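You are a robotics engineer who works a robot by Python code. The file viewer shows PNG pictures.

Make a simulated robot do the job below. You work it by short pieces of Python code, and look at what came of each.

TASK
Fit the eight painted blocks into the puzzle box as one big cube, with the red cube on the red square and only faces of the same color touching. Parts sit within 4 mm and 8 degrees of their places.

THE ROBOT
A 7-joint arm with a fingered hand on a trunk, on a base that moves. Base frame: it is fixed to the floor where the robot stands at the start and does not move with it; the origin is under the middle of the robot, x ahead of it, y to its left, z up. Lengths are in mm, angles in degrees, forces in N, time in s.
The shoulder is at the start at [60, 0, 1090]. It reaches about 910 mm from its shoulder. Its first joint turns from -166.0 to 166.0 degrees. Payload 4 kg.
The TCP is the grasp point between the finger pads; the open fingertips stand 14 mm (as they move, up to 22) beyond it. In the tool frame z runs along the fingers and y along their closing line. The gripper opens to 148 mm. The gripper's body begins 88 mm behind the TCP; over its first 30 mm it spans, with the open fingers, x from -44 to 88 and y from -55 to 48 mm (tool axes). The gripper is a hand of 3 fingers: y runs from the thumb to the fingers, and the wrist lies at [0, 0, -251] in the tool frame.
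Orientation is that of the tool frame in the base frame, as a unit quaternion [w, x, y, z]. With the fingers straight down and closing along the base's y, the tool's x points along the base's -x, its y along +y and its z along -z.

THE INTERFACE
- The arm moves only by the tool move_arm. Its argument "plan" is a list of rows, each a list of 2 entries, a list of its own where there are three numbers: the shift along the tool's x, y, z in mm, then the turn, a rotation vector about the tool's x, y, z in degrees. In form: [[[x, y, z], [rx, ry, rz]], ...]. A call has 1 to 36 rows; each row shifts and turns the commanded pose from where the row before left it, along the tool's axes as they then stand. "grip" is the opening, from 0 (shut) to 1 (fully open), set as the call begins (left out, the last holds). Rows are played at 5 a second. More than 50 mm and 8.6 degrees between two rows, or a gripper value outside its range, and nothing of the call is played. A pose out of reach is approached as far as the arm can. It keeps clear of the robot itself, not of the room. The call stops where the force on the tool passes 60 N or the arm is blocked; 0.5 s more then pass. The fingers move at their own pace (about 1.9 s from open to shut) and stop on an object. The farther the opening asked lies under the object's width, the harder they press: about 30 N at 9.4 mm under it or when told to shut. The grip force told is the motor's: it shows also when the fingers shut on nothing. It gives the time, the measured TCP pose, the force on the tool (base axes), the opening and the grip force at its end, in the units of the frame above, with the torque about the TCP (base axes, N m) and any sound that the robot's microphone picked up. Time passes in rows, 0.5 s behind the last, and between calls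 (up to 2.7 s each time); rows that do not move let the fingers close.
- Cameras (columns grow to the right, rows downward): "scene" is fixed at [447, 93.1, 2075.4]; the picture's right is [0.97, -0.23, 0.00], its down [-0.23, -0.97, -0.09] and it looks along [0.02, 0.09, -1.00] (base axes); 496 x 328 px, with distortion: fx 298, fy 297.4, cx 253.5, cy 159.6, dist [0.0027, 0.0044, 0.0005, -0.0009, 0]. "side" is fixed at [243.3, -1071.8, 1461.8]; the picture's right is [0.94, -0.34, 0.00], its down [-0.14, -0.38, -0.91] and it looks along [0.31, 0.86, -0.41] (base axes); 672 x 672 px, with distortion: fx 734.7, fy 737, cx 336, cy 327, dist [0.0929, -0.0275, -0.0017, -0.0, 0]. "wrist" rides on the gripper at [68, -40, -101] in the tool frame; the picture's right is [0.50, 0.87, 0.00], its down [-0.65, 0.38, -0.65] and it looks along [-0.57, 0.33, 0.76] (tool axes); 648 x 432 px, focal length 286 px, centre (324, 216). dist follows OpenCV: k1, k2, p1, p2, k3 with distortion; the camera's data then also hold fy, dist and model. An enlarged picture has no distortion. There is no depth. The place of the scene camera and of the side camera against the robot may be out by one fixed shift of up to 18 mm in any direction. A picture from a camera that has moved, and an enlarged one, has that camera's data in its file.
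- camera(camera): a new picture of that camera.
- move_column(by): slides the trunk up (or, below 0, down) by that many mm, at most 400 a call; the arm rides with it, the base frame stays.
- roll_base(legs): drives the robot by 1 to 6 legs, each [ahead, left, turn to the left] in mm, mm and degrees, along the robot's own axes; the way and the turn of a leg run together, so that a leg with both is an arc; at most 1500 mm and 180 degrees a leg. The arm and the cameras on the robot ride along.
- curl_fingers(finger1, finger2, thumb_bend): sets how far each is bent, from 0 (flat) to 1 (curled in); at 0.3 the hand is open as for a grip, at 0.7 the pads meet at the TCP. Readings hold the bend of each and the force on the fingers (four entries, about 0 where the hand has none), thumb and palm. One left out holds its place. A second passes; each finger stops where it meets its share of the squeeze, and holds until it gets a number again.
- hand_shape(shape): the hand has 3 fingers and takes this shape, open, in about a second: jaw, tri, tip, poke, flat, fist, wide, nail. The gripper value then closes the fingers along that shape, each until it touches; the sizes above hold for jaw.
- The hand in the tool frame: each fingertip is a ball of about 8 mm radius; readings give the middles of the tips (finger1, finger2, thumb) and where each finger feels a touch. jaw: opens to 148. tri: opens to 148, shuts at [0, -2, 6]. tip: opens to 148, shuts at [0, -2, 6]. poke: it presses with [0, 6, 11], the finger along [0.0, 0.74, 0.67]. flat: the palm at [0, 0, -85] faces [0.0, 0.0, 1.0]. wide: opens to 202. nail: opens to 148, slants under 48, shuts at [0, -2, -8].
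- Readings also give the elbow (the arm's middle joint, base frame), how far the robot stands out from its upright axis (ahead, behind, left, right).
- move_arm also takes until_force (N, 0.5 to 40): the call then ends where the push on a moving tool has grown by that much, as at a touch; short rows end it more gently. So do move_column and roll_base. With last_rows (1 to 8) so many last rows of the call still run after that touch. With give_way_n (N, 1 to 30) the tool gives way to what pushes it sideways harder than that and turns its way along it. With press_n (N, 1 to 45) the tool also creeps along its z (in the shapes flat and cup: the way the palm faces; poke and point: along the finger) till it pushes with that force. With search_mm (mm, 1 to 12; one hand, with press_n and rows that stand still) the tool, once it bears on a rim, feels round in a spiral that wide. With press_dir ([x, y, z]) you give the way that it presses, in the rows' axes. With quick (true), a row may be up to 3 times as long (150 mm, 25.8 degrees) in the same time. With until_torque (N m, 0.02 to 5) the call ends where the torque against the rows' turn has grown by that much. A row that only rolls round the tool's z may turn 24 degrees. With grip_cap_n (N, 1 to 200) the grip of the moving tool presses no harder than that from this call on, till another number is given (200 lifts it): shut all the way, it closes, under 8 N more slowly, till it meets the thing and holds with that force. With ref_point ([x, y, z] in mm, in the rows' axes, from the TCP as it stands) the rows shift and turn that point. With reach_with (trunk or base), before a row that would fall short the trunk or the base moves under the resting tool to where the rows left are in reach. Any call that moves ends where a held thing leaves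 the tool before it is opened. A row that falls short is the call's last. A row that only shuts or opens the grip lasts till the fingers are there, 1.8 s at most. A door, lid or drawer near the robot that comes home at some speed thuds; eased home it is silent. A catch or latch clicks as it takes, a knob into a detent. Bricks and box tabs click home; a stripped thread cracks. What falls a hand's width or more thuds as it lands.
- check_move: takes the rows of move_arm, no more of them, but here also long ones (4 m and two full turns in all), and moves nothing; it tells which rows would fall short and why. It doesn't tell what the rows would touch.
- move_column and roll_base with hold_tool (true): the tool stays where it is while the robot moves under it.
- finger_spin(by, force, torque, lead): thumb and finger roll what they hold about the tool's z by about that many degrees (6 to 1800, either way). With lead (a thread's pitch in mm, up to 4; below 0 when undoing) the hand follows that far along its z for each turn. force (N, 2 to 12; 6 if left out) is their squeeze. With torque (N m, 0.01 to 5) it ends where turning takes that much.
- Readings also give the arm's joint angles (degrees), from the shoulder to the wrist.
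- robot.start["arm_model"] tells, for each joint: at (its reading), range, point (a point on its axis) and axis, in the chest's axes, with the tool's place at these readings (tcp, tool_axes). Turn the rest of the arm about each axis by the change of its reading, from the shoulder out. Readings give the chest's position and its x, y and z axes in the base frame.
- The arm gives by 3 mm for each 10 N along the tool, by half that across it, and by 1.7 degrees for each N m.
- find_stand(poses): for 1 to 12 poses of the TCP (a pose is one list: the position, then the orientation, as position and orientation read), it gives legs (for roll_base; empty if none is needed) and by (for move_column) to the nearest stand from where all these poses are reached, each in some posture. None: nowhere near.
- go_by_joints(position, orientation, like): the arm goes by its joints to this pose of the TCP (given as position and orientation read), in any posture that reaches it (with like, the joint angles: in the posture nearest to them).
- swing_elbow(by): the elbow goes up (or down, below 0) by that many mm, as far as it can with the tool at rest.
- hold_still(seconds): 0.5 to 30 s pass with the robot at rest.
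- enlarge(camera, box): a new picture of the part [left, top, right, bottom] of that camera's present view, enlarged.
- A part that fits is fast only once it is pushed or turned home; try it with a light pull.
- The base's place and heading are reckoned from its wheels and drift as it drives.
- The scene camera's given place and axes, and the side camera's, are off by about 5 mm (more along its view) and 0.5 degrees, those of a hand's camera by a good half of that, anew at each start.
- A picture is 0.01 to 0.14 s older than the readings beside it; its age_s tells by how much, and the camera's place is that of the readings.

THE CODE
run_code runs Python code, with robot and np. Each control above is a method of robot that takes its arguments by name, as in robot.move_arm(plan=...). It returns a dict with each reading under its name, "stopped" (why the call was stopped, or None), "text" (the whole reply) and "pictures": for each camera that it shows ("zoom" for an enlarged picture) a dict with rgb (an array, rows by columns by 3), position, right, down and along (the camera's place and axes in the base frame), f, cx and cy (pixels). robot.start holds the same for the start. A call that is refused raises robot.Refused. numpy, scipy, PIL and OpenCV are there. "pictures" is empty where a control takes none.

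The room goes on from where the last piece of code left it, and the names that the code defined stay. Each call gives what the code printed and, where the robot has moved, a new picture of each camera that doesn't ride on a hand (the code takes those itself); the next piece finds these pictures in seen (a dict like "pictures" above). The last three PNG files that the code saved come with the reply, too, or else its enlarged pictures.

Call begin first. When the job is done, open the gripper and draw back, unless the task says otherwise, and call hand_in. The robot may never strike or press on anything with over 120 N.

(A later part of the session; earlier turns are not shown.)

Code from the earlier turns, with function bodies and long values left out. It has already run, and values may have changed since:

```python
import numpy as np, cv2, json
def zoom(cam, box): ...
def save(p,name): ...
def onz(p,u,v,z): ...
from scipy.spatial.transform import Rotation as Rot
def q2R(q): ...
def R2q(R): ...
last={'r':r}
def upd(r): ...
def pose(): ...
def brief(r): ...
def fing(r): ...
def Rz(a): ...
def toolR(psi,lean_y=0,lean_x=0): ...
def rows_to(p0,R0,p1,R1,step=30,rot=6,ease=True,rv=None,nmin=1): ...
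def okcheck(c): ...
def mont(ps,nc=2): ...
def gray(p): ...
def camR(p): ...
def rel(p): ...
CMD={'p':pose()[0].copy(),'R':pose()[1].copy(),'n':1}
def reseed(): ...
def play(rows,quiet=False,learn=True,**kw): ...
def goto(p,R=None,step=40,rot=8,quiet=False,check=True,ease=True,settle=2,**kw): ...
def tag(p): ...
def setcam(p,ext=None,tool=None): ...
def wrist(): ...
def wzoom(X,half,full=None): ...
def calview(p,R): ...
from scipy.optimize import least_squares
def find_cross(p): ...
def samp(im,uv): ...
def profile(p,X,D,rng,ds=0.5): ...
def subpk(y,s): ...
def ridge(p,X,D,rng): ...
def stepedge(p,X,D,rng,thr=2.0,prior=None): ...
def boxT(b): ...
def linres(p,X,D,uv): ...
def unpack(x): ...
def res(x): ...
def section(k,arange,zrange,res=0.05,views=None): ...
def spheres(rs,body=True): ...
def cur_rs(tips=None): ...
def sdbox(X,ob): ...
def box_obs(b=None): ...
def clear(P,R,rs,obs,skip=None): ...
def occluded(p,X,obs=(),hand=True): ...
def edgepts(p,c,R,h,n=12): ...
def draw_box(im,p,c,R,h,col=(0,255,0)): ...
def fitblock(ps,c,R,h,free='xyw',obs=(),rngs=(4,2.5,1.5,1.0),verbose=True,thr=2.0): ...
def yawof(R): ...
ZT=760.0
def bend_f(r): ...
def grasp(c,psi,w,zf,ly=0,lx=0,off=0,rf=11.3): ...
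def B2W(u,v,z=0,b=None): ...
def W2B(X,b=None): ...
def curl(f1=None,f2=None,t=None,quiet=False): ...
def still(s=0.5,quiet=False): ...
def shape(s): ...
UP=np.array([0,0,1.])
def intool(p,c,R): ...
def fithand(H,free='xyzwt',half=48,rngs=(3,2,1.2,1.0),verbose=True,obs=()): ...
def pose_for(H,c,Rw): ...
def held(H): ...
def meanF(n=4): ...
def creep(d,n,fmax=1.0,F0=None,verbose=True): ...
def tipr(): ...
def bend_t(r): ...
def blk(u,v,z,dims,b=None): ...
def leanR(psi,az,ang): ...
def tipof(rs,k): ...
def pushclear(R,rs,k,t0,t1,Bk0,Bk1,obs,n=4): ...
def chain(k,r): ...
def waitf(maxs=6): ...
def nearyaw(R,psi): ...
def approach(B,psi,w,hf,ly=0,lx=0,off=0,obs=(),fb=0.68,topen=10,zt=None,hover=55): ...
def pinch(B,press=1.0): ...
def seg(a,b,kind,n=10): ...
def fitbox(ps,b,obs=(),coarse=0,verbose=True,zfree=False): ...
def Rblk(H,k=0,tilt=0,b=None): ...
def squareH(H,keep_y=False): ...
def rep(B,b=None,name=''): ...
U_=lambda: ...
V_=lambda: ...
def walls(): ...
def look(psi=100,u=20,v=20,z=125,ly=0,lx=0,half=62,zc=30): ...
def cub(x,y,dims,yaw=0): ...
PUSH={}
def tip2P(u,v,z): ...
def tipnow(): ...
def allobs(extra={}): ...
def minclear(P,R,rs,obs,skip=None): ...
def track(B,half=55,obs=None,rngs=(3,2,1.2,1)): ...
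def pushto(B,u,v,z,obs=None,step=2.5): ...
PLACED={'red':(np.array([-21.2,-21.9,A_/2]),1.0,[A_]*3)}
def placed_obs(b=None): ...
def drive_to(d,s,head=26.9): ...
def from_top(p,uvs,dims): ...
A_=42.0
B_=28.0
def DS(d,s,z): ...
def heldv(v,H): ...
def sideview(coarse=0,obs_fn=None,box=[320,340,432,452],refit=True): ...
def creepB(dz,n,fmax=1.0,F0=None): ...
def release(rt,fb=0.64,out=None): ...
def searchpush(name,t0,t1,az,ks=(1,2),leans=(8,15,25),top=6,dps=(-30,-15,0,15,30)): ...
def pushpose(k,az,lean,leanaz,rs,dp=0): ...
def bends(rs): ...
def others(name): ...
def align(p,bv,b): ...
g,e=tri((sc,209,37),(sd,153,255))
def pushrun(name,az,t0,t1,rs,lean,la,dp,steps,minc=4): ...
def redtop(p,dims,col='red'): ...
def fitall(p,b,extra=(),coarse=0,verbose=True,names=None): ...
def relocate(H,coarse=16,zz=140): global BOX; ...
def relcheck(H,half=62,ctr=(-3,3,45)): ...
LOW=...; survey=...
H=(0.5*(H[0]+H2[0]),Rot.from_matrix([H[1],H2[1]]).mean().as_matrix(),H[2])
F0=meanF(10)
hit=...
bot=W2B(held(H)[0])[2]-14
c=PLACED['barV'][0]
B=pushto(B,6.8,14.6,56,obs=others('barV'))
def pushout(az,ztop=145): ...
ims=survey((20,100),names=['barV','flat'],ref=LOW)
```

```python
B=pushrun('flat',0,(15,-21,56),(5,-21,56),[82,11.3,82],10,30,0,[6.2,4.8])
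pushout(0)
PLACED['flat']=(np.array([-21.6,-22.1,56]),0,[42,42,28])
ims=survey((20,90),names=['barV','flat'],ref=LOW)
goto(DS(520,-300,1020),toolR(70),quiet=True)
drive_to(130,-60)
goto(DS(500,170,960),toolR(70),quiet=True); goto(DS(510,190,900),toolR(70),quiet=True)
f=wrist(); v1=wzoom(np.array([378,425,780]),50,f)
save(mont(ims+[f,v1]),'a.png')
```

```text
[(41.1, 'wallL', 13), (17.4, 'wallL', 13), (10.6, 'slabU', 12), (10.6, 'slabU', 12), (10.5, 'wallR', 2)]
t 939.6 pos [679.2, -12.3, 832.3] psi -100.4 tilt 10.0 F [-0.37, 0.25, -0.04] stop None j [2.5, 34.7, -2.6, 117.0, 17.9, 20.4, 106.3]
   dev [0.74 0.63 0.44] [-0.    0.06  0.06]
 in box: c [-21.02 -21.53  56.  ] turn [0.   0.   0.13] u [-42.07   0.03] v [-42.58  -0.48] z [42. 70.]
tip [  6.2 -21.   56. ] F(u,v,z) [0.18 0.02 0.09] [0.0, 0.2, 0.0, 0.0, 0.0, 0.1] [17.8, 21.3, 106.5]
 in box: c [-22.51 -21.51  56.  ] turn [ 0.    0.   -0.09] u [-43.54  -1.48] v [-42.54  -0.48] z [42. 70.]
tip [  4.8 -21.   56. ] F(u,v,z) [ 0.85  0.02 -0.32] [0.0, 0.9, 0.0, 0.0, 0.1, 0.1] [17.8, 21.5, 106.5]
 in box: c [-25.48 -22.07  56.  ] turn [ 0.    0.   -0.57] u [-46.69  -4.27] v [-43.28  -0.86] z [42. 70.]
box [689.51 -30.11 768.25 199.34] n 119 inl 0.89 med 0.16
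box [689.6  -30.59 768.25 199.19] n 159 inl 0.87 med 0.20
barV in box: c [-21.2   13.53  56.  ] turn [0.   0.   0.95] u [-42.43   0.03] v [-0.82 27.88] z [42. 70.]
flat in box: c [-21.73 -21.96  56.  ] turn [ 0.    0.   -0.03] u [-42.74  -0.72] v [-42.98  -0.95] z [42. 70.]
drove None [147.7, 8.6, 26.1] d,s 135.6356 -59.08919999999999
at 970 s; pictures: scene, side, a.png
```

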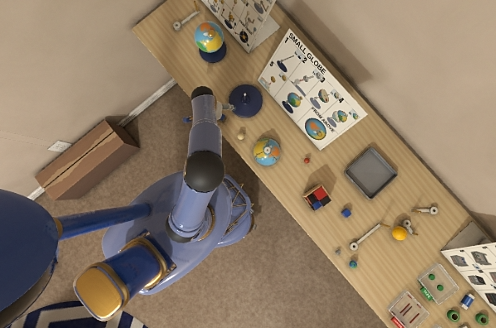

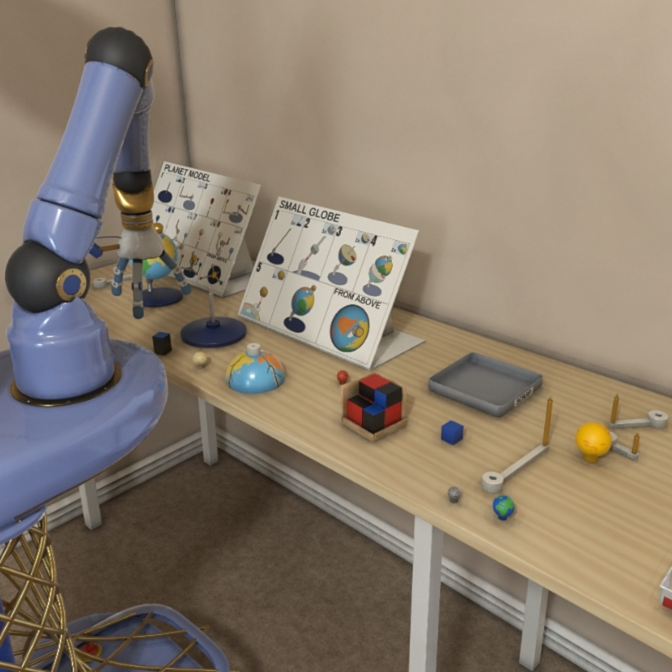

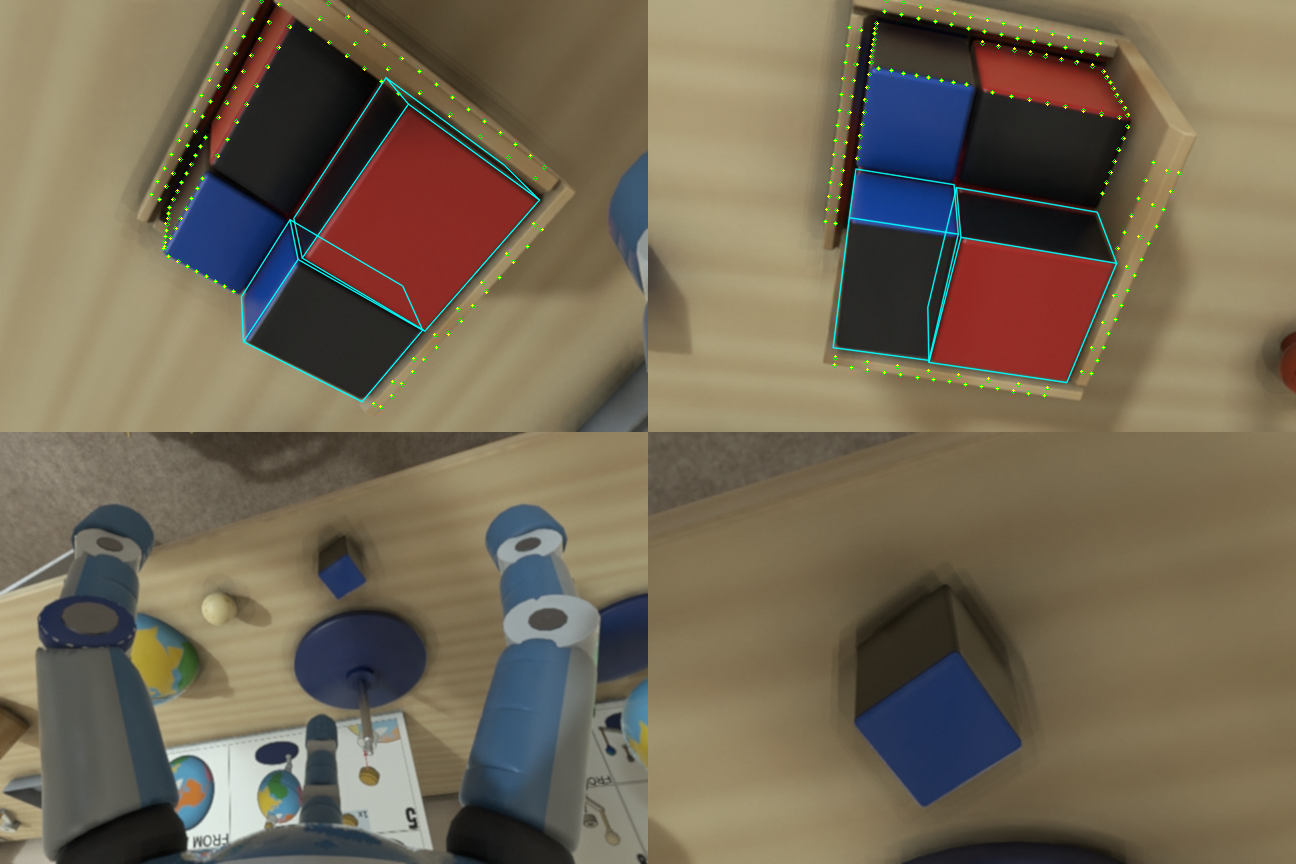

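```python
barL=redtop(v1,[28,28,42],'blue'); barL=fitblock([v1],*barL,'xyw'); ims=last['ims']
rim=np.array([onz(f,*a,ZT+8)[:2] for a in [(294,228),(426,228),(355,177),(315,190),(405,190)]])
S=least_squares(lambda x:np.linalg.norm(rim-x[:2],axis=1)-x[2],[500,480,70]); print('stand',S.x); st=S.x
be=onz(f,218,176,ZT+16); print('beige',be); hg=np.array([536,229.])
NEAR={'beige':cub(be[0],be[1],[26,26,32]),'rod':cub(st[0],st[1],[12,12,135]),'half':cub(*hg,[100,100,72],-38)}
for k,a in enumerate((0,22.5,45,67.5)): NEAR['stand%d'%k]=cub(st[0],st[1],[2*st[2],2*st[2]*0.41,12],a*2)
for psi0,lx in ((52,-55),(52,-50),(232,-55),(-38,-55),(142,-55)):
    psi=nearyaw(barL[1],psi0); P,R,rt=grasp(barL[0],psi,B_,ZT+29,0,lx,0); yh=toolR(psi)[:,1]
    print(psi,lx,[minclear(P+yh*4+d,R,[11.3,11.3,rt+10],NEAR)[:3] for d in (0,UP*40)])
    print('   ',robot.check_move(plan=rows_to(CMD['p'],CMD['R'],P+UP*60,R,60,15,False)+rows_to(P+UP*60,R,P,R,60,15,False))['text'][:330])
save(mont(ims),'a.png')
```

```text
top 389.739990234375 418.8136291503906 27.18113136291504 27.26025390625 46.41850662231445
fit c [389.92 418.98 781.  ] yaw 45.1 tilt 0.0 dims [28. 28. 42.] n 107 inl 0.82 med 0.12
stand [508.01 465.05  74.49]
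beige [452.49 314.9  776.  ]
45.0893432235735 -55 [[(0.9, 'stand1', 11), (2.5, 'stand0', 11), (9.4, 'table', -1)], [(38.1, 'stand1', 11), (38.5, 'stand0', 11), (46.1, 'stand2', 10)]]
    every row is in reach
fingertips at the last pose, as now bent (base frame): [[402.0, 489.0, 847.0], [459.0, 431.0, 730.0], [344.0, 373.0, 788.0]]
45.0893432235735 -50 [[(2.7, 'stand1', 11), (4.2, 'stand0', 11), (11.5, 'table', -1)], [(40.3, 'stand1', 11), (40.7, 'stand0', 11), (45.0, 'rod', 40)]]
    every row is in reach
fingertips at the last pose, as now bent (base frame): [[398.0, 492.0, 843.0], [462.0, 427.0, 734.0], [344.0, 373.0, 788.0]]
225.0893432235735 -55 [[(9.4, 'table', -1), (19.3, 'stand0', 23), (19.9, 'stand1', 23)], [(49.4, 'table', -1), (51.8, 'stand0', 23), (52.1, 'stand1', 23)]]
    every row is in reach
fingertips at the last pose, as now bent (base frame): [[378.0, 350.0, 847.0], [321.0, 409.0, 730.0], [436.0, 466.0, 789.0]]
-44.9106567764265 -55 [[(9.4, 'table', -1), (33.8, 'stand1', 3), (34.4, 'stand0', 3)], [(49.4, 'table', -1), (58.0, 'stand1', 13), (58.4, 'stand0', 13)]]
    would fall short: row 7, 8, 9, 10 (row 7: joint 4 at its end (1 is at the shoulder); short by 6.0 mm and 15.0 degrees; the last pose is in reach with the trunk moved by -300.0 mm; with reach_with the robot looks for a place from which the rows are in reach)
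fingertips at the last pose, as now bent (base frame): [[460.0, 408.0, 8
135.0893432235735 -55 [[(9.4, 'table', -1), (18.7, 'rod', 40), (21.8, 'stand0', 10)], [(18.7, 'rod', 40), (49.4, 'table', -1), (51.8, 'stand0', 10)]]
    every row is in reach
fingertips at the last pose, as now bent (base frame): [[321.0, 431.0, 847.0], [379.0, 488.0, 730.0], [437.0, 373.0, 788.0]]
at 970 s; pictures: scene, side, a.png
```

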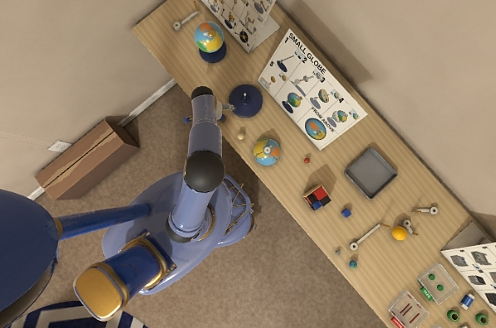

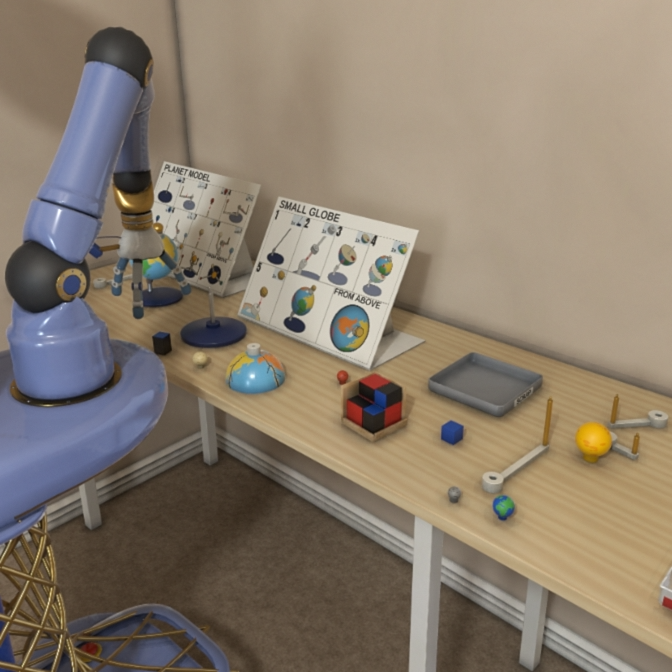

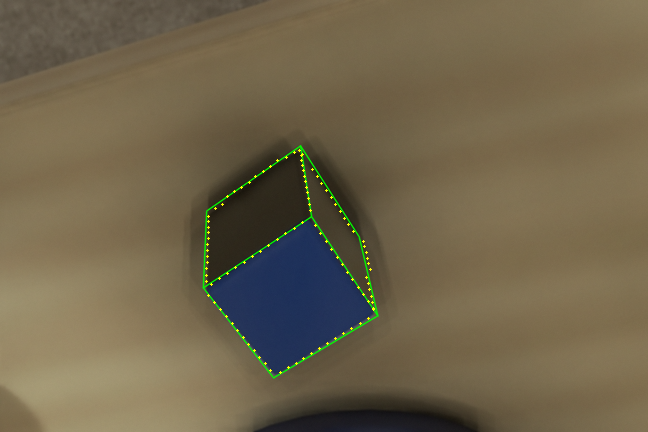

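```python
curl(0.68,0.68,bend_t(48),True); waitf()
goto(DS(500,220,950),toolR(140),quiet=True)
goto(DS(510,230,940),toolR(200,0,-25),quiet=True)
goto(DS(520,220,900),toolR(225,0,-55))
barL=approach(barL,225,B_,29,ly=0,lx=-55,off=-2,hover=45); ims=last['ims']
save(mont(ims+[zoom('side',[60,220,220,380]),zoom('scene',[150,60,270,140])]),'a.png')
```

```text
t 984.1 pos [364.5, 432.0, 898.8] psi -135.1 tilt 54.9 F [-0.01, 0.04, 0.05] stop None j [-39.7, 61.2, 35.6, 81.8, -58.7, 103.0, -106.4]
   dev [ 0.1   0.72 -1.2 ] [-0.02  0.21 -0.13]
fit c [391.32 419.49 781.  ] yaw 44.8 tilt 0.0 dims [28. 28. 42.] n 105 inl 0.74 med 0.17
t 989.5 pos [372.0, 409.3, 792.1] psi -135.1 tilt 54.8 F [-0.27, 0.45, -0.33] stop None j [-40.6, 71.7, 31.0, 82.2, -62.3, 94.0, -100.4]
   dev [-0.01 -0.77 -0.34] [0.07 0.18 0.16]
   fingers gap 40.7 gf 0.1 bend [0.68, 0.68, 0.48] ff [0.0, 0.1, 0.0, 0.0, 0.1, 0.0] tips [[9.5, 6.7, 5.9], [-10.3, 6.1, 5.6], [-0.4, -48.8, 6.1]] {}
fit c [391.14 419.13 781.  ] yaw 45.6 tilt 0.0 dims [28. 28. 42.] n 107 inl 0.86 med 0.12
at 990 s; pictures: scene, side, a.png
```

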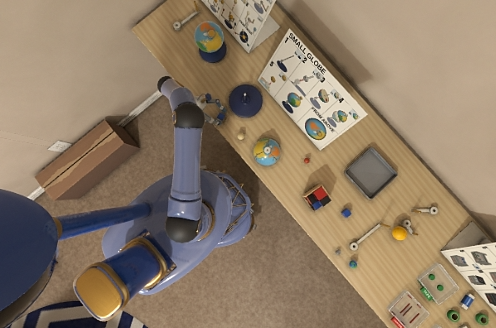

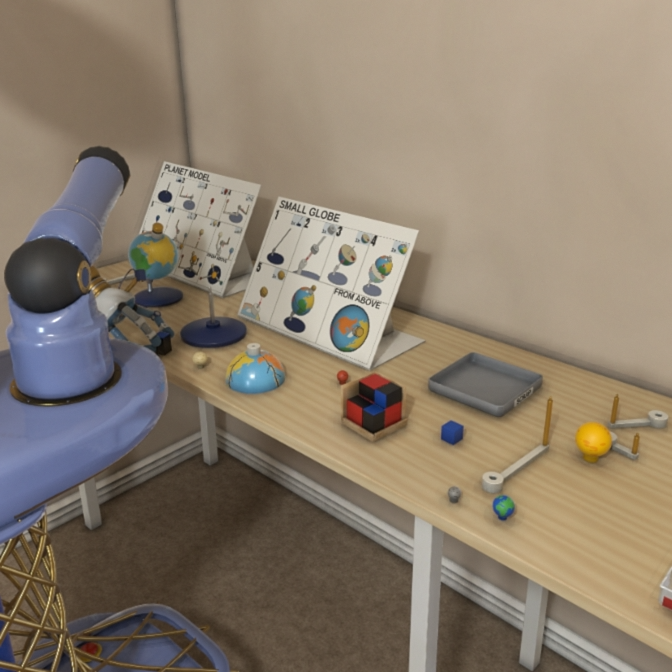

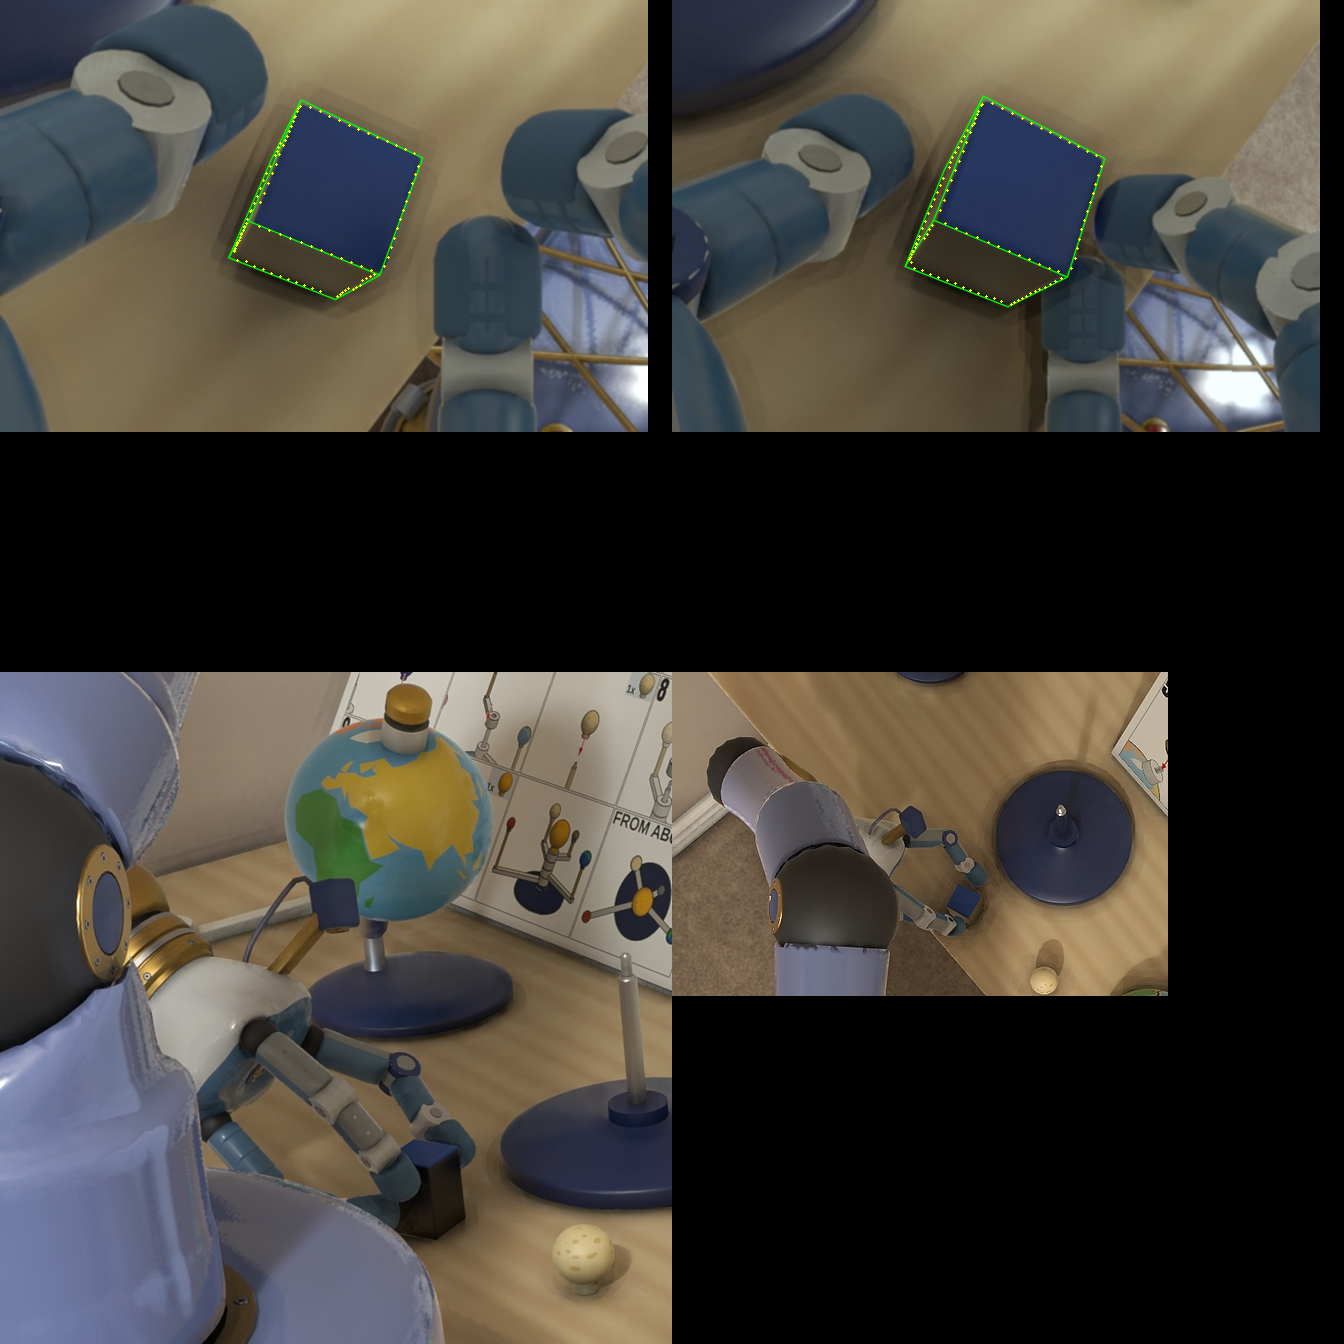

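```python
H=pinch(barL,1.0); ims=last['ims']
if min(last['r']['finger forces'][:2])>1:
    goto(CMD['p']+UP*15,step=5,quiet=True); goto(CMD['p']+UP*65,step=20); fing(last['r'])
    H=fithand(H,rngs=(4,3,2,1.2,1)); ims+=last['ims']
def lowest(B): return B[0][2]-(np.abs(B[1][2])@B[2])
NEAR['gbase']=cub(420,716,[135,135,14]); NEAR['globe']=(g+[0,-3,6],np.eye(3),np.array([62,62,85.]))
for ps in (225,200,180):
  for lx in (28,32,35):
    R=toolR(ps,0,lx); c=np.array([345,530,0.]); Rw=R@H[1]; c[2]=ZT+np.abs(Rw[2])@H[2]; P=c-R@H[0]
    print(ps,lx,'long axis elev %.1f'%np.degrees(np.arcsin(Rw[2,2])),minclear(P,R,cur_rs(),NEAR)[:2],robot.check_move(plan=rows_to(CMD['p'],CMD['R'],P+UP*60,R,60,15,False)+rows_to(P+UP*60,R,P,R,60,15,False))['text'][:110].replace('\n',' '))
save(mont(ims),'a.png')
```

```text
t 994.5 pos [375.2, 412.3, 791.5] psi -134.5 tilt 54.7 F [-0.14, -0.2, 0.54] stop None j [-40.6, 71.8, 30.9, 81.5, -62.8, 93.9, -101.3]
   fingers gap 26.1 gf 6.4 bend [0.68, 0.68, 0.58] ff [2.9, 3.2, 0.0, 0.0, 5.7, 0.0] tips [[10.7, 5.4, 6.1], [-10.1, 6.4, 6.0], [0.2, -34.1, 7.7]] {'touch': [[10.5, -1.2, 6.6], [-9.3, -0.4, 6.1], [-0.2, -28.0, 8.8]]}
fit c [391.31 418.33 782.24] yaw 43.2 tilt 1.7 dims [28. 28. 42.] n 79 inl 0.81 med 0.07
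   in tool [ -3.74 -14.97  11.56] d [ 1.61 -0.06 -0.6 ] drot [-2.87  0.44  0.05]
t 997.4 pos [374.9, 413.4, 870.4] psi -134.4 tilt 55.0 F [-0.37, -0.48, 0.02] stop None j [-38.4, 62.0, 34.2, 86.4, -60.0, 98.7, -103.7]
   dev [-0.64  0.16 -1.92] [ 0.14 -0.17 -0.03]
   fingers gap 26.1 gf 6.1 bend [0.68, 0.68, 0.58] ff [2.9, 3.0, 0.0, 0.1, 6.0, 0.0] tips [[9.7, 5.2, 6.0], [-10.1, 6.4, 6.0], [0.2, -34.1, 7.7]] {'touch': [[10.1, -0.8, 5.7], [-10.9, -1.1, 6.1], [-0.3, -28.8, 8.0]]}
fit c [390.93 419.08 861.56] yaw 42.9 tilt 2.5 dims [28. 28. 42.] n 78 inl 0.90 med 0.07
   in tool [ -3.9 -15.   11.8] d [-0.17 -0.03  0.25] drot [-0.8   0.19 -0.6 ]
225 28 long axis elev 7.6 [(6.2, 'table', -1), (19.6, 'rod', 41)] every row is in reach fingertips at the last pose, as now bent (base frame): [[342.0, 505.0, 776.0], [329.0, 5
225 32 long axis elev 3.6 [(3.8, 'table', -1), (16.4, 'rod', 41)] every row is in reach fingertips at the last pose, as now bent (base frame): [[342.0, 505.0, 773.0], [329.0, 5
225 35 long axis elev 0.6 [(1.9, 'table', -1), (14.5, 'rod', 41)] every row is in reach fingertips at the last pose, as now bent (base frame): [[342.0, 506.0, 772.0], [329.0, 5
200 28 long axis elev 7.6 [(6.2, 'table', -1), (55.2, 'stand3', 21)] every row is in reach fingertips at the last pose, as now bent (base frame): [[332.0, 509.0, 776.0], [325.0, 5
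200 32 long axis elev 3.6 [(3.8, 'table', -1), (46.1, 'stand1', 41)] every row is in reach fingertips at the last pose, as now bent (base frame): [[332.0, 509.0, 773.0], [325.0, 5
200 35 long axis elev 0.6 [(1.9, 'table', -1), (38.9, 'stand1', 41)] every row is in reach fingertips at the last pose, as now bent (base frame): [[331.0, 509.0, 772.0], [325.0, 5
180 28 long axis elev 7.6 [(6.2, 'table', -1), (54.0, 'stand0', 21)] every row is in reach fingertips at the last pose, as now bent (base frame): [[325.0, 515.0, 776.0], [324.0, 5
180 32 long axis elev 3.6 [(3.8, 'table', -1), (52.6, 'stand0', 21)] every row is in reach fingertips at the last pose, as now bent (base frame): [[325.0, 515.0, 774.0], [324.0, 5
180 35 long axis elev 0.6 [(1.9, 'table', -1), (51.3, 'stand0', 21)] every row is in reach fingertips at the last pose, as now bent (base frame): [[325.0, 515.0, 772.0], [324.0, 5
at 997 s; pictures: scene, side, a.png
```

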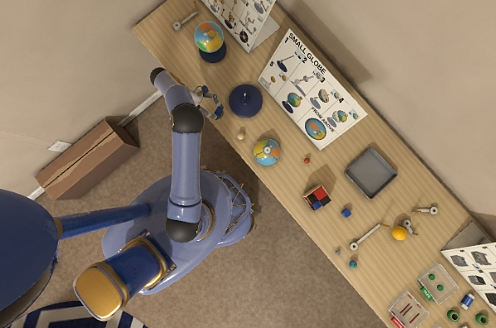

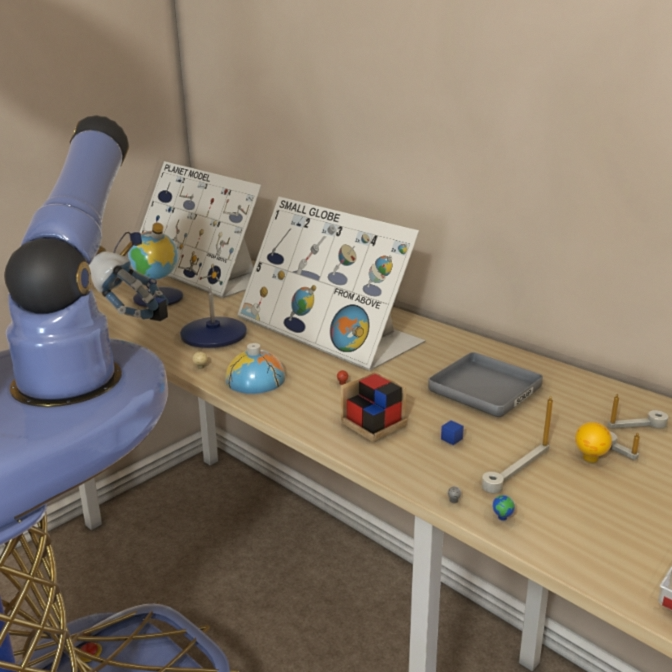

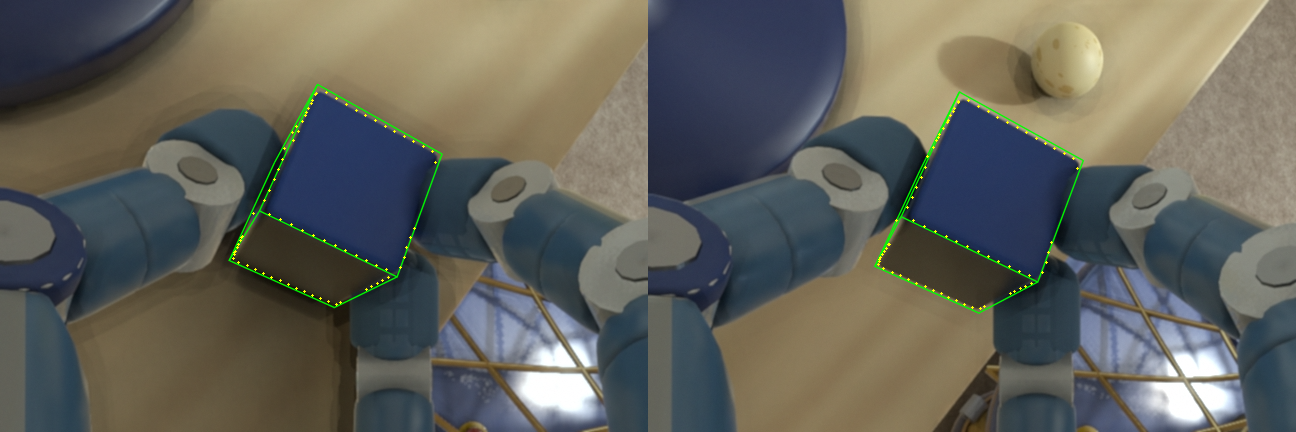

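```python
def pathclear(p1,R1,obs,p0=None,R0=None,n=10):
    p0=CMD['p'] if p0 is None else p0; R0=CMD['R'] if R0 is None else R0
    rv=Rot.from_matrix(R0.T@R1).as_rotvec()
    return min(minclear(p0+(p1-p0)*s,R0@Rot.from_rotvec(rv*s).as_matrix(),cur_rs(),obs)[0] for s in np.linspace(0,1,n))
R=toolR(190,1.5,32); c=np.array([345,530,0.]); Rw=R@H[1]; c[2]=ZT+np.abs(Rw[2])@H[2]; P=c-R@H[0]
print(Rw, pathclear(P+UP*100,toolR(190),NEAR),pathclear(P+UP*60,R,NEAR,P+UP*100,toolR(190)))
goto(P+UP*100,toolR(190),quiet=True); goto(P+UP*60,R,quiet=True); fing(last['r'])
H=fithand(H); ims=last['ims']
Rw=R@H[1]; c[2]=ZT+np.abs(Rw[2])@H[2]; P=c-R@H[0]; print(Rw[2])
goto(P+UP*6,R,step=10)
hit=creep([0,0,-1],10,1.0); print('lowest',lowest(held(H)))
if hit:
    goto(CMD['p']+UP*0.5,quiet=True,learn=False); curl(0.66,0.66,bend_t(44),True); still(1)
    ims.append(wzoom(c,50))
    goto(CMD['p']+UP*25,step=5,quiet=True); goto(CMD['p']+UP*85,toolR(190),step=20,quiet=True)
    goto([345,520,880],toolR(130),quiet=True); shape('jaw')
    v1=wzoom(c,55); barU=fitblock([v1],*cub(c[0],c[1],[42,28,28],100),'xyw',rngs=(6,4,2,1)); ims+=last['ims']
save(mont(ims),'a.png')
```

```text
[[ 0.98  0.01  0.22]
 [ 0.21  0.07 -0.97]
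 [-0.02  1.    0.06]] (88.7, 'table', -1) (62.9, 'table', -1)
   fingers gap 25.8 gf 5.7 bend [0.68, 0.68, 0.58] ff [2.9, 2.7, 0.0, 0.1, 5.7, 0.0] tips [[10.4, 5.3, 5.9], [-10.6, 5.1, 6.2], [0.2, -34.1, 7.7]] {'touch': [[11.2, -0.9, 5.6], [-10.6, -0.7, 5.9], [-0.1, -28.5, 7.7]]}
fit c [345.31 529.65 836.25] yaw 12.4 tilt 4.7 dims [28. 28. 42.] n 78 inl 0.91 med 0.05
   in tool [ -3.47 -15.37  11.58] d [ 0.44 -0.38 -0.22] drot [0.13 0.79 0.01]
[-0.02  1.    0.08]
t 1004.7 pos [331.4, 517.7, 788.9] psi -169.9 tilt 32.0 F [0.44, -0.22, 0.05] stop None j [-40.2, 44.9, 1.0, 119.8, -50.5, -19.7, -71.1]
   dev [ 0.17 -0.65 -0.57] [-0.08  0.04  0.05]
   step 1 cmd [331.25 518.3  788.43] dF [ 0.1  -0.01 -0.44]
   step 2 cmd [331.25 518.3  787.43] dF [ 0.01 -0.05  0.02]
   step 3 cmd [331.25 518.3  786.43] dF [ 0.1   0.2  -0.26]
   step 4 cmd [331.25 518.3  785.43] dF [-0.19  0.28 -0.06]
   step 5 cmd [331.25 518.3  784.43] dF [0.08 0.02 0.09]
   step 6 cmd [331.25 518.3  783.43] dF [-0.03  0.09 -0.21]
   step 7 cmd [331.25 518.3  782.43] dF [-0.27  0.4   0.64]
   step 8 cmd [331.25 518.3  781.43] dF [0.14 0.36 0.94]
   step 9 cmd [331.25 518.3  780.43] dF [ 0.39 -0.13  0.87]
   step 10 cmd [331.25 518.3  779.43] dF [ 0.06 -0.28  3.27]
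lowest 755.9493316546885
t 1024.4 pos [331.5, 516.7, 781.2] psi -169.9 tilt 32.0 F [0.3, 0.05, 0.31] stop None j [-40.9, 46.4, 0.1, 119.3, -49.3, -20.8, -72.1]
   fingers gap 38.9 gf 0.0 bend [0.67, 0.66, 0.5] ff [0.3, 0.0, 0.1, 0.0, 0.0, 0.0] tips [[12.8, 6.4, 6.7], [-13.1, 7.8, 5.9], [0.6, -44.5, 6.3]] {}
fit c [345.19 531.6  774.  ] yaw 100.8 tilt 0.0 dims [42. 28. 28.] n 107 inl 0.85 med 0.10
at 1033 s; pictures: scene, side, a.png
```

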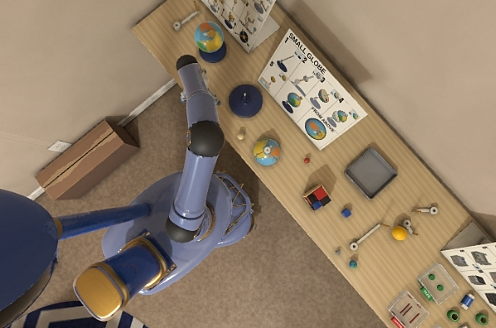

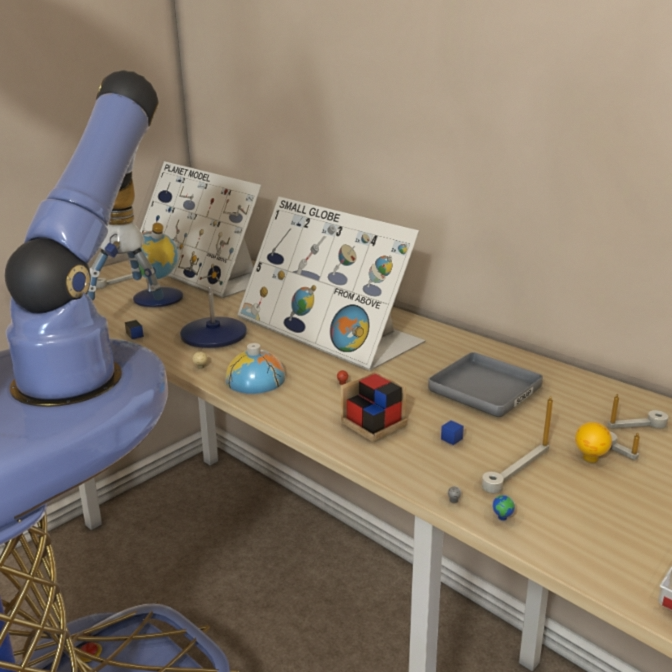

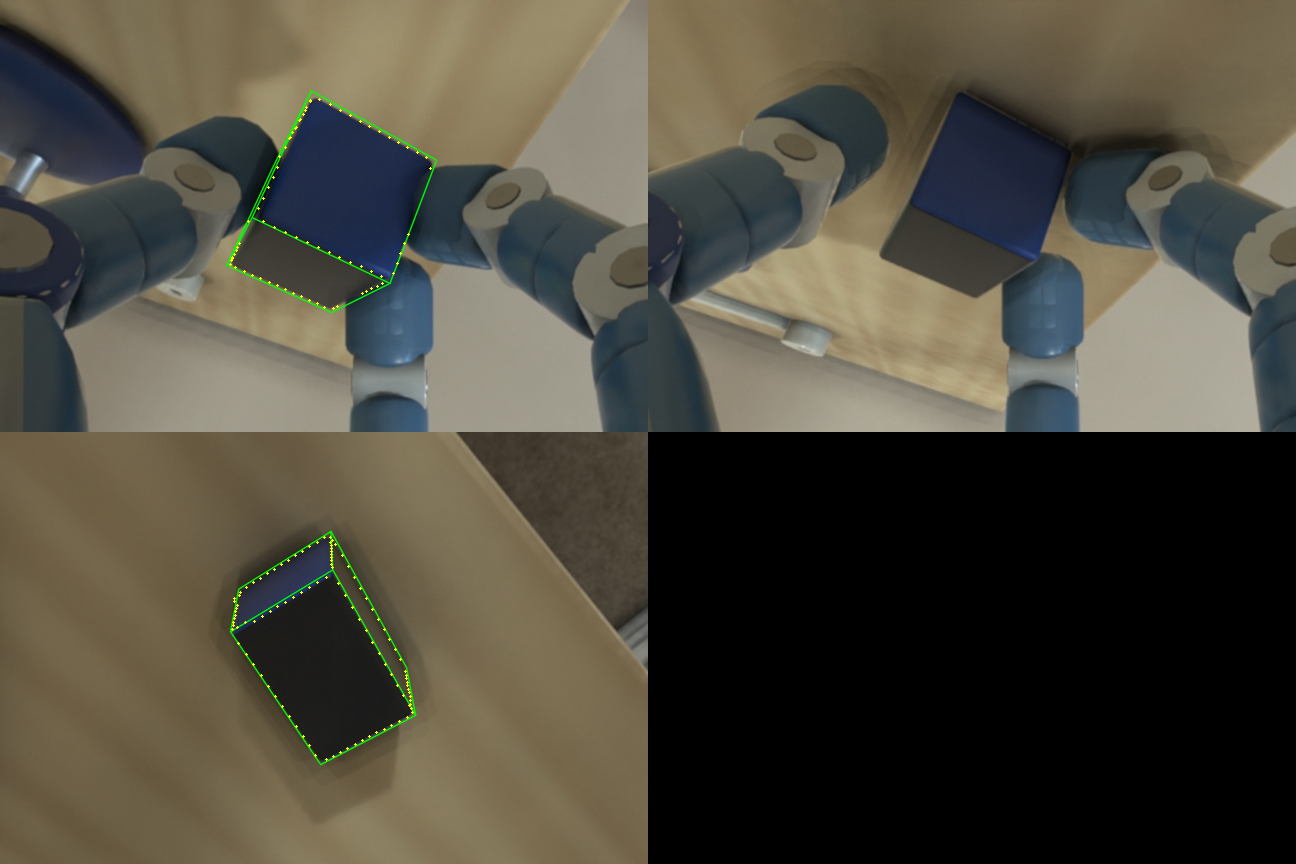

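```python
import inspect
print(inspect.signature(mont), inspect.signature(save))
barU=approach(barU,101,A_,16,ly=6,fb=0.685)
print(barU[0],yawof(barU[1]))
save(mont(last['ims']),'a.png') if False else None
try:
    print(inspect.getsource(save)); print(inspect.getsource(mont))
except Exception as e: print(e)
```

```text
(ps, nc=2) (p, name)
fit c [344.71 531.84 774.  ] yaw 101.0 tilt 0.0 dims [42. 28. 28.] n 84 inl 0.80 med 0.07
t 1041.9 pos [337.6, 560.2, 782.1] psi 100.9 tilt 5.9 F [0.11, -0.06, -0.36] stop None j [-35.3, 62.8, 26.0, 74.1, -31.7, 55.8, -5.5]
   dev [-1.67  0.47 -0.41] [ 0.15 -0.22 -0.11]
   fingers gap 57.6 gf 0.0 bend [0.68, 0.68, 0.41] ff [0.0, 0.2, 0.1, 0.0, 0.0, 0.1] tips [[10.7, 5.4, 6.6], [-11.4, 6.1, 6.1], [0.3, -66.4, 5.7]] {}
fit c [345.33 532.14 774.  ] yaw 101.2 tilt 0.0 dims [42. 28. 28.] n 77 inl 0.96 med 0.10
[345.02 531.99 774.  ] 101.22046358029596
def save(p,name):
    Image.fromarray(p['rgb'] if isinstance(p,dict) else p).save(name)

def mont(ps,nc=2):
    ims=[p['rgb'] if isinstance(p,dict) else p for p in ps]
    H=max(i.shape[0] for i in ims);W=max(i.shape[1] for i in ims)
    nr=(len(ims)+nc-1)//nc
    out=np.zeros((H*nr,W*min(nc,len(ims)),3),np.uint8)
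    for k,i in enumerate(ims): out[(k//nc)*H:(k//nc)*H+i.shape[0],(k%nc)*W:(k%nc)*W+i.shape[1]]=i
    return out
at 1042 s; pictures: scene, side, 1471_zoom.png, 1475_zoom.png
```

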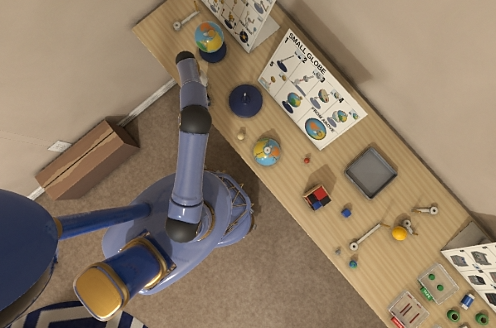

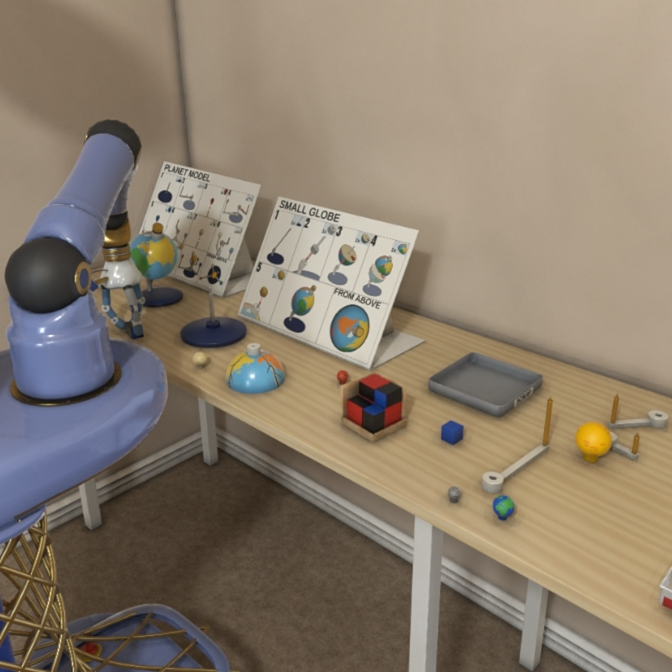

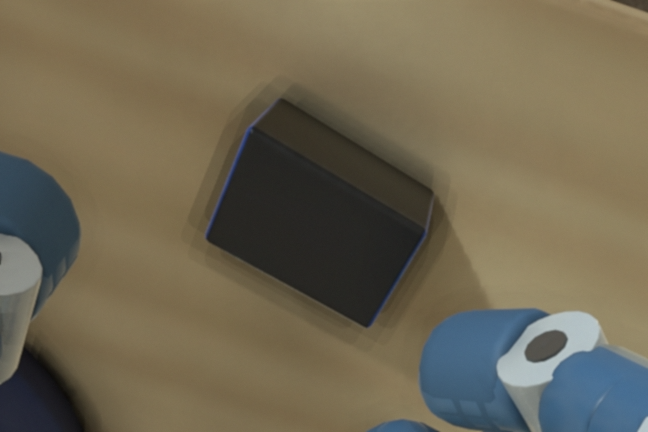

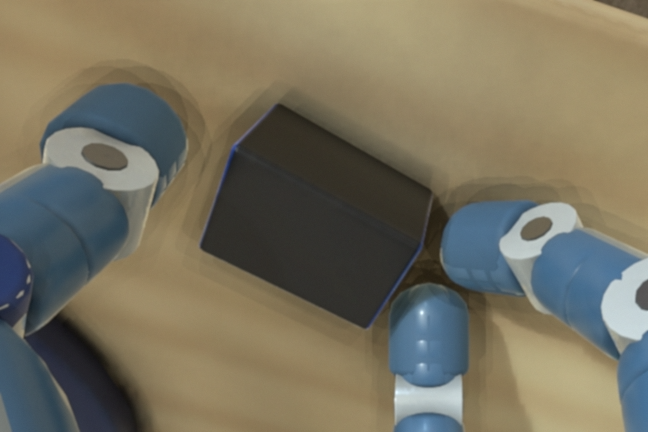

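```python
H=pinch(barU,1.0); ims=[last['ims'][0]]
goto(CMD['p']+UP*15,step=4); fing(last['r'])
goto(CMD['p']+UP*60,step=15)
H=fithand(H); ims.append(last['ims'][0]); fing(last['r'])
save(mont(ims),'a.png')
```

```text
t 1047.0 pos [341.8, 555.0, 783.2] psi 101.5 tilt 6.0 F [0.37, 0.45, 1.11] stop None j [-33.7, 62.6, 27.9, 75.3, -33.9, 55.9, -4.8]
   fingers gap 39.7 gf 8.5 bend [0.67, 0.68, 0.49] ff [3.9, 4.4, 0.1, 0.0, 7.9, 0.0] tips [[10.9, 7.0, 6.2], [-9.9, 6.9, 5.7], [-0.2, -46.9, 5.7]] {'touch': [[11.7, 0.6, 7.1], [-10.0, 0.6, 6.4], [-0.2, -40.4, 5.2]]}
fit c [344.58 534.34 774.23] yaw 101.5 tilt 2.3 dims [42. 28. 28.] n 61 inl 0.85 med 0.03
   in tool [  0.86 -19.73  10.77] d [ 0.85  2.21 -0.12] drot [ 1.31 -1.69  0.1 ]
t 1048.7 pos [341.0, 554.2, 797.2] psi 101.5 tilt 6.0 F [0.1, -0.23, -0.31] stop None j [-33.3, 61.0, 28.3, 76.0, -33.3, 56.9, -5.1]
   dev [ 0.54 -0.8  -0.34] [ 0.04 -0.29  0.27]
   fingers gap 39.7 gf 7.9 bend [0.67, 0.68, 0.49] ff [3.6, 4.4, 0.1, 0.0, 7.9, 0.0] tips [[10.7, 7.4, 7.1], [-9.9, 6.9, 5.7], [-0.2, -46.9, 5.7]] {'touch': [[11.1, 1.2, 7.4], [-10.4, 0.5, 7.4], [-0.2, -41.6, 5.7]]}
t 1050.4 pos [341.4, 554.6, 857.8] psi 101.5 tilt 6.0 F [0.11, -0.12, 0.06] stop None j [-32.2, 54.8, 30.2, 76.4, -30.7, 62.4, -6.7]
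   dev [ 0.9  -0.34  0.29] [ 0.04 -0.26  0.25]
fit c [345.7  534.14 847.73] yaw 101.8 tilt 2.2 dims [42. 28. 28.] n 55 inl 0.87 med 0.03
   in tool [ -0.26 -19.87  12.44] d [-1.12 -0.14  1.67] drot [ 0.14  3.62 -0.6 ]
   fingers gap 39.7 gf 7.7 bend [0.67, 0.68, 0.49] ff [3.7, 4.2, 0.0, 0.0, 7.8, 0.0] tips [[10.7, 7.4, 7.1], [-9.9, 6.9, 5.7], [-0.2, -46.9, 5.7]] {'touch': [[11.2, 0.6, 7.3], [-10.3, 1.1, 6.9], [0.3, -40.7, 6.1]]}
at 1050 s; pictures: scene, side, a.png
```

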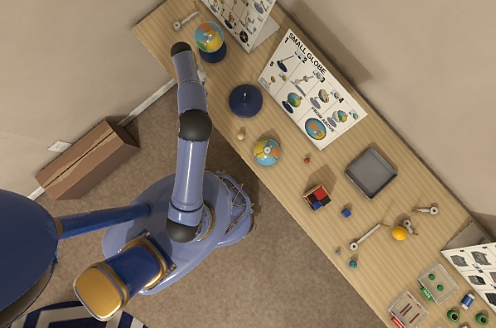

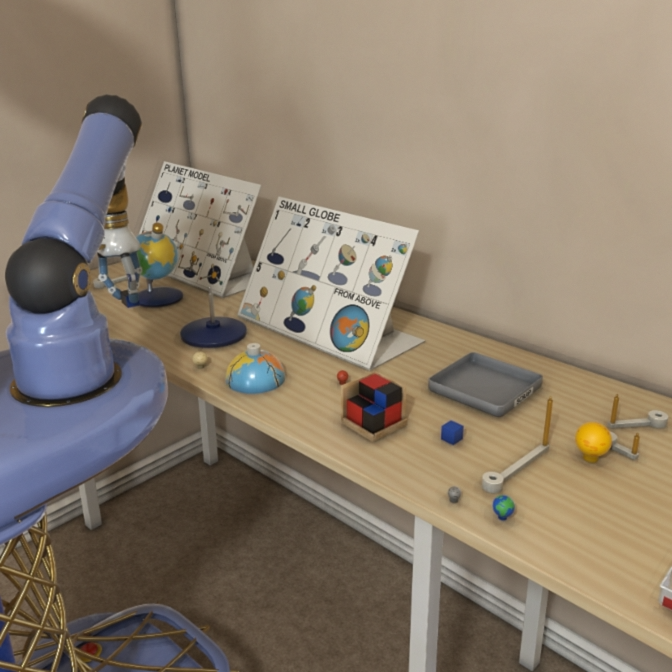

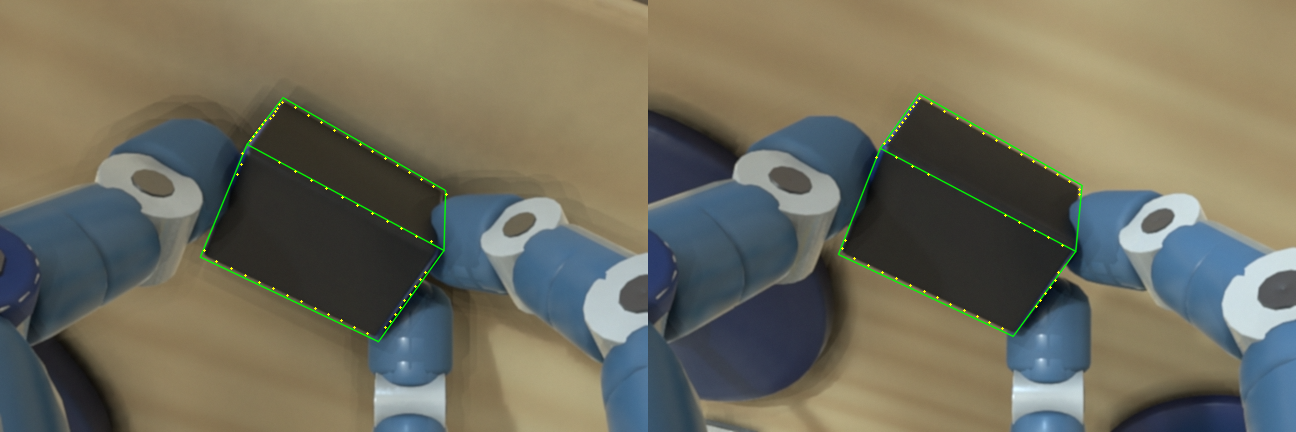

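```python
goto(np.array([341,545,1030.]))
print(yawof(CMD['R'][:,[1,0,2]]))
goto(DS(560,150,1030),Rz(-65)@CMD['R'])
goto(DS(590,-80,1030),Rz(-65)@CMD['R'])
fing(last['r'])
drive_to(100,-300)
fing(last['r'])
H=fithand(H); save(last['ims'][0],'a.png')
```

```text
t 1052.3 pos [341.8, 544.7, 1030.4] psi 101.5 tilt 6.0 F [-0.75, -0.34, 0.2] stop None j [-30.7, 41.1, 33.9, 69.0, -23.8, 81.9, -11.9]
   dev [ 0.8 -0.3  0.4] [ 0.03 -0.24  0.23]
101.28496649923127
t 1055.4 pos [432.4, 386.7, 1030.0] psi 36.4 tilt 6.2 F [0.2, -0.31, -0.33] stop None j [-12.4, 20.4, 21.4, 98.1, -5.3, 68.6, 24.7]
   dev [ 0.68 -0.22  0.  ] [0.02 0.26 0.11]
t 1058.5 pos [563.0, 195.5, 1029.7] psi -28.7 tilt 5.9 F [0.1, -0.04, -0.07] stop None j [6.2, 13.7, 1.7, 106.2, 4.5, 63.9, 48.1]
   dev [ 0.56  0.18 -0.3 ] [-0.   -0.18 -0.01]
   fingers gap 39.7 gf 7.4 bend [0.67, 0.68, 0.49] ff [3.4, 4.1, 0.0, 0.0, 7.6, 0.0] tips [[10.7, 7.4, 7.1], [-9.9, 6.9, 5.7], [-0.2, -46.9, 5.7]] {'touch': [[10.5, 1.2, 7.4], [-10.4, 0.6, 5.9], [-0.2, -40.7, 5.9]]}
drove None [218.5, -219.6, 25.5] d,s 95.64280000000001 -294.6452
   fingers gap 39.7 gf 7.8 bend [0.67, 0.68, 0.49] ff [3.5, 4.1, 0.1, 0.0, 7.6, 0.0] tips [[10.7, 7.4, 7.1], [-9.9, 6.9, 5.7], [-0.2, -46.9, 5.7]] {'touch': [[10.7, 0.1, 6.9], [-10.0, 1.1, 6.4], [0.0, -40.4, 5.6]]}
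fit c [ 617.94  -20.35 1019.71] yaw -28.4 tilt 2.4 dims [42. 28. 28.] n 61 inl 0.87 med 0.04
   in tool [ -0.26 -20.1   12.22] d [-0.   -0.22 -0.22] drot [-0.28  0.14 -0.47]
at 1064 s; pictures: scene, side, a.png
```

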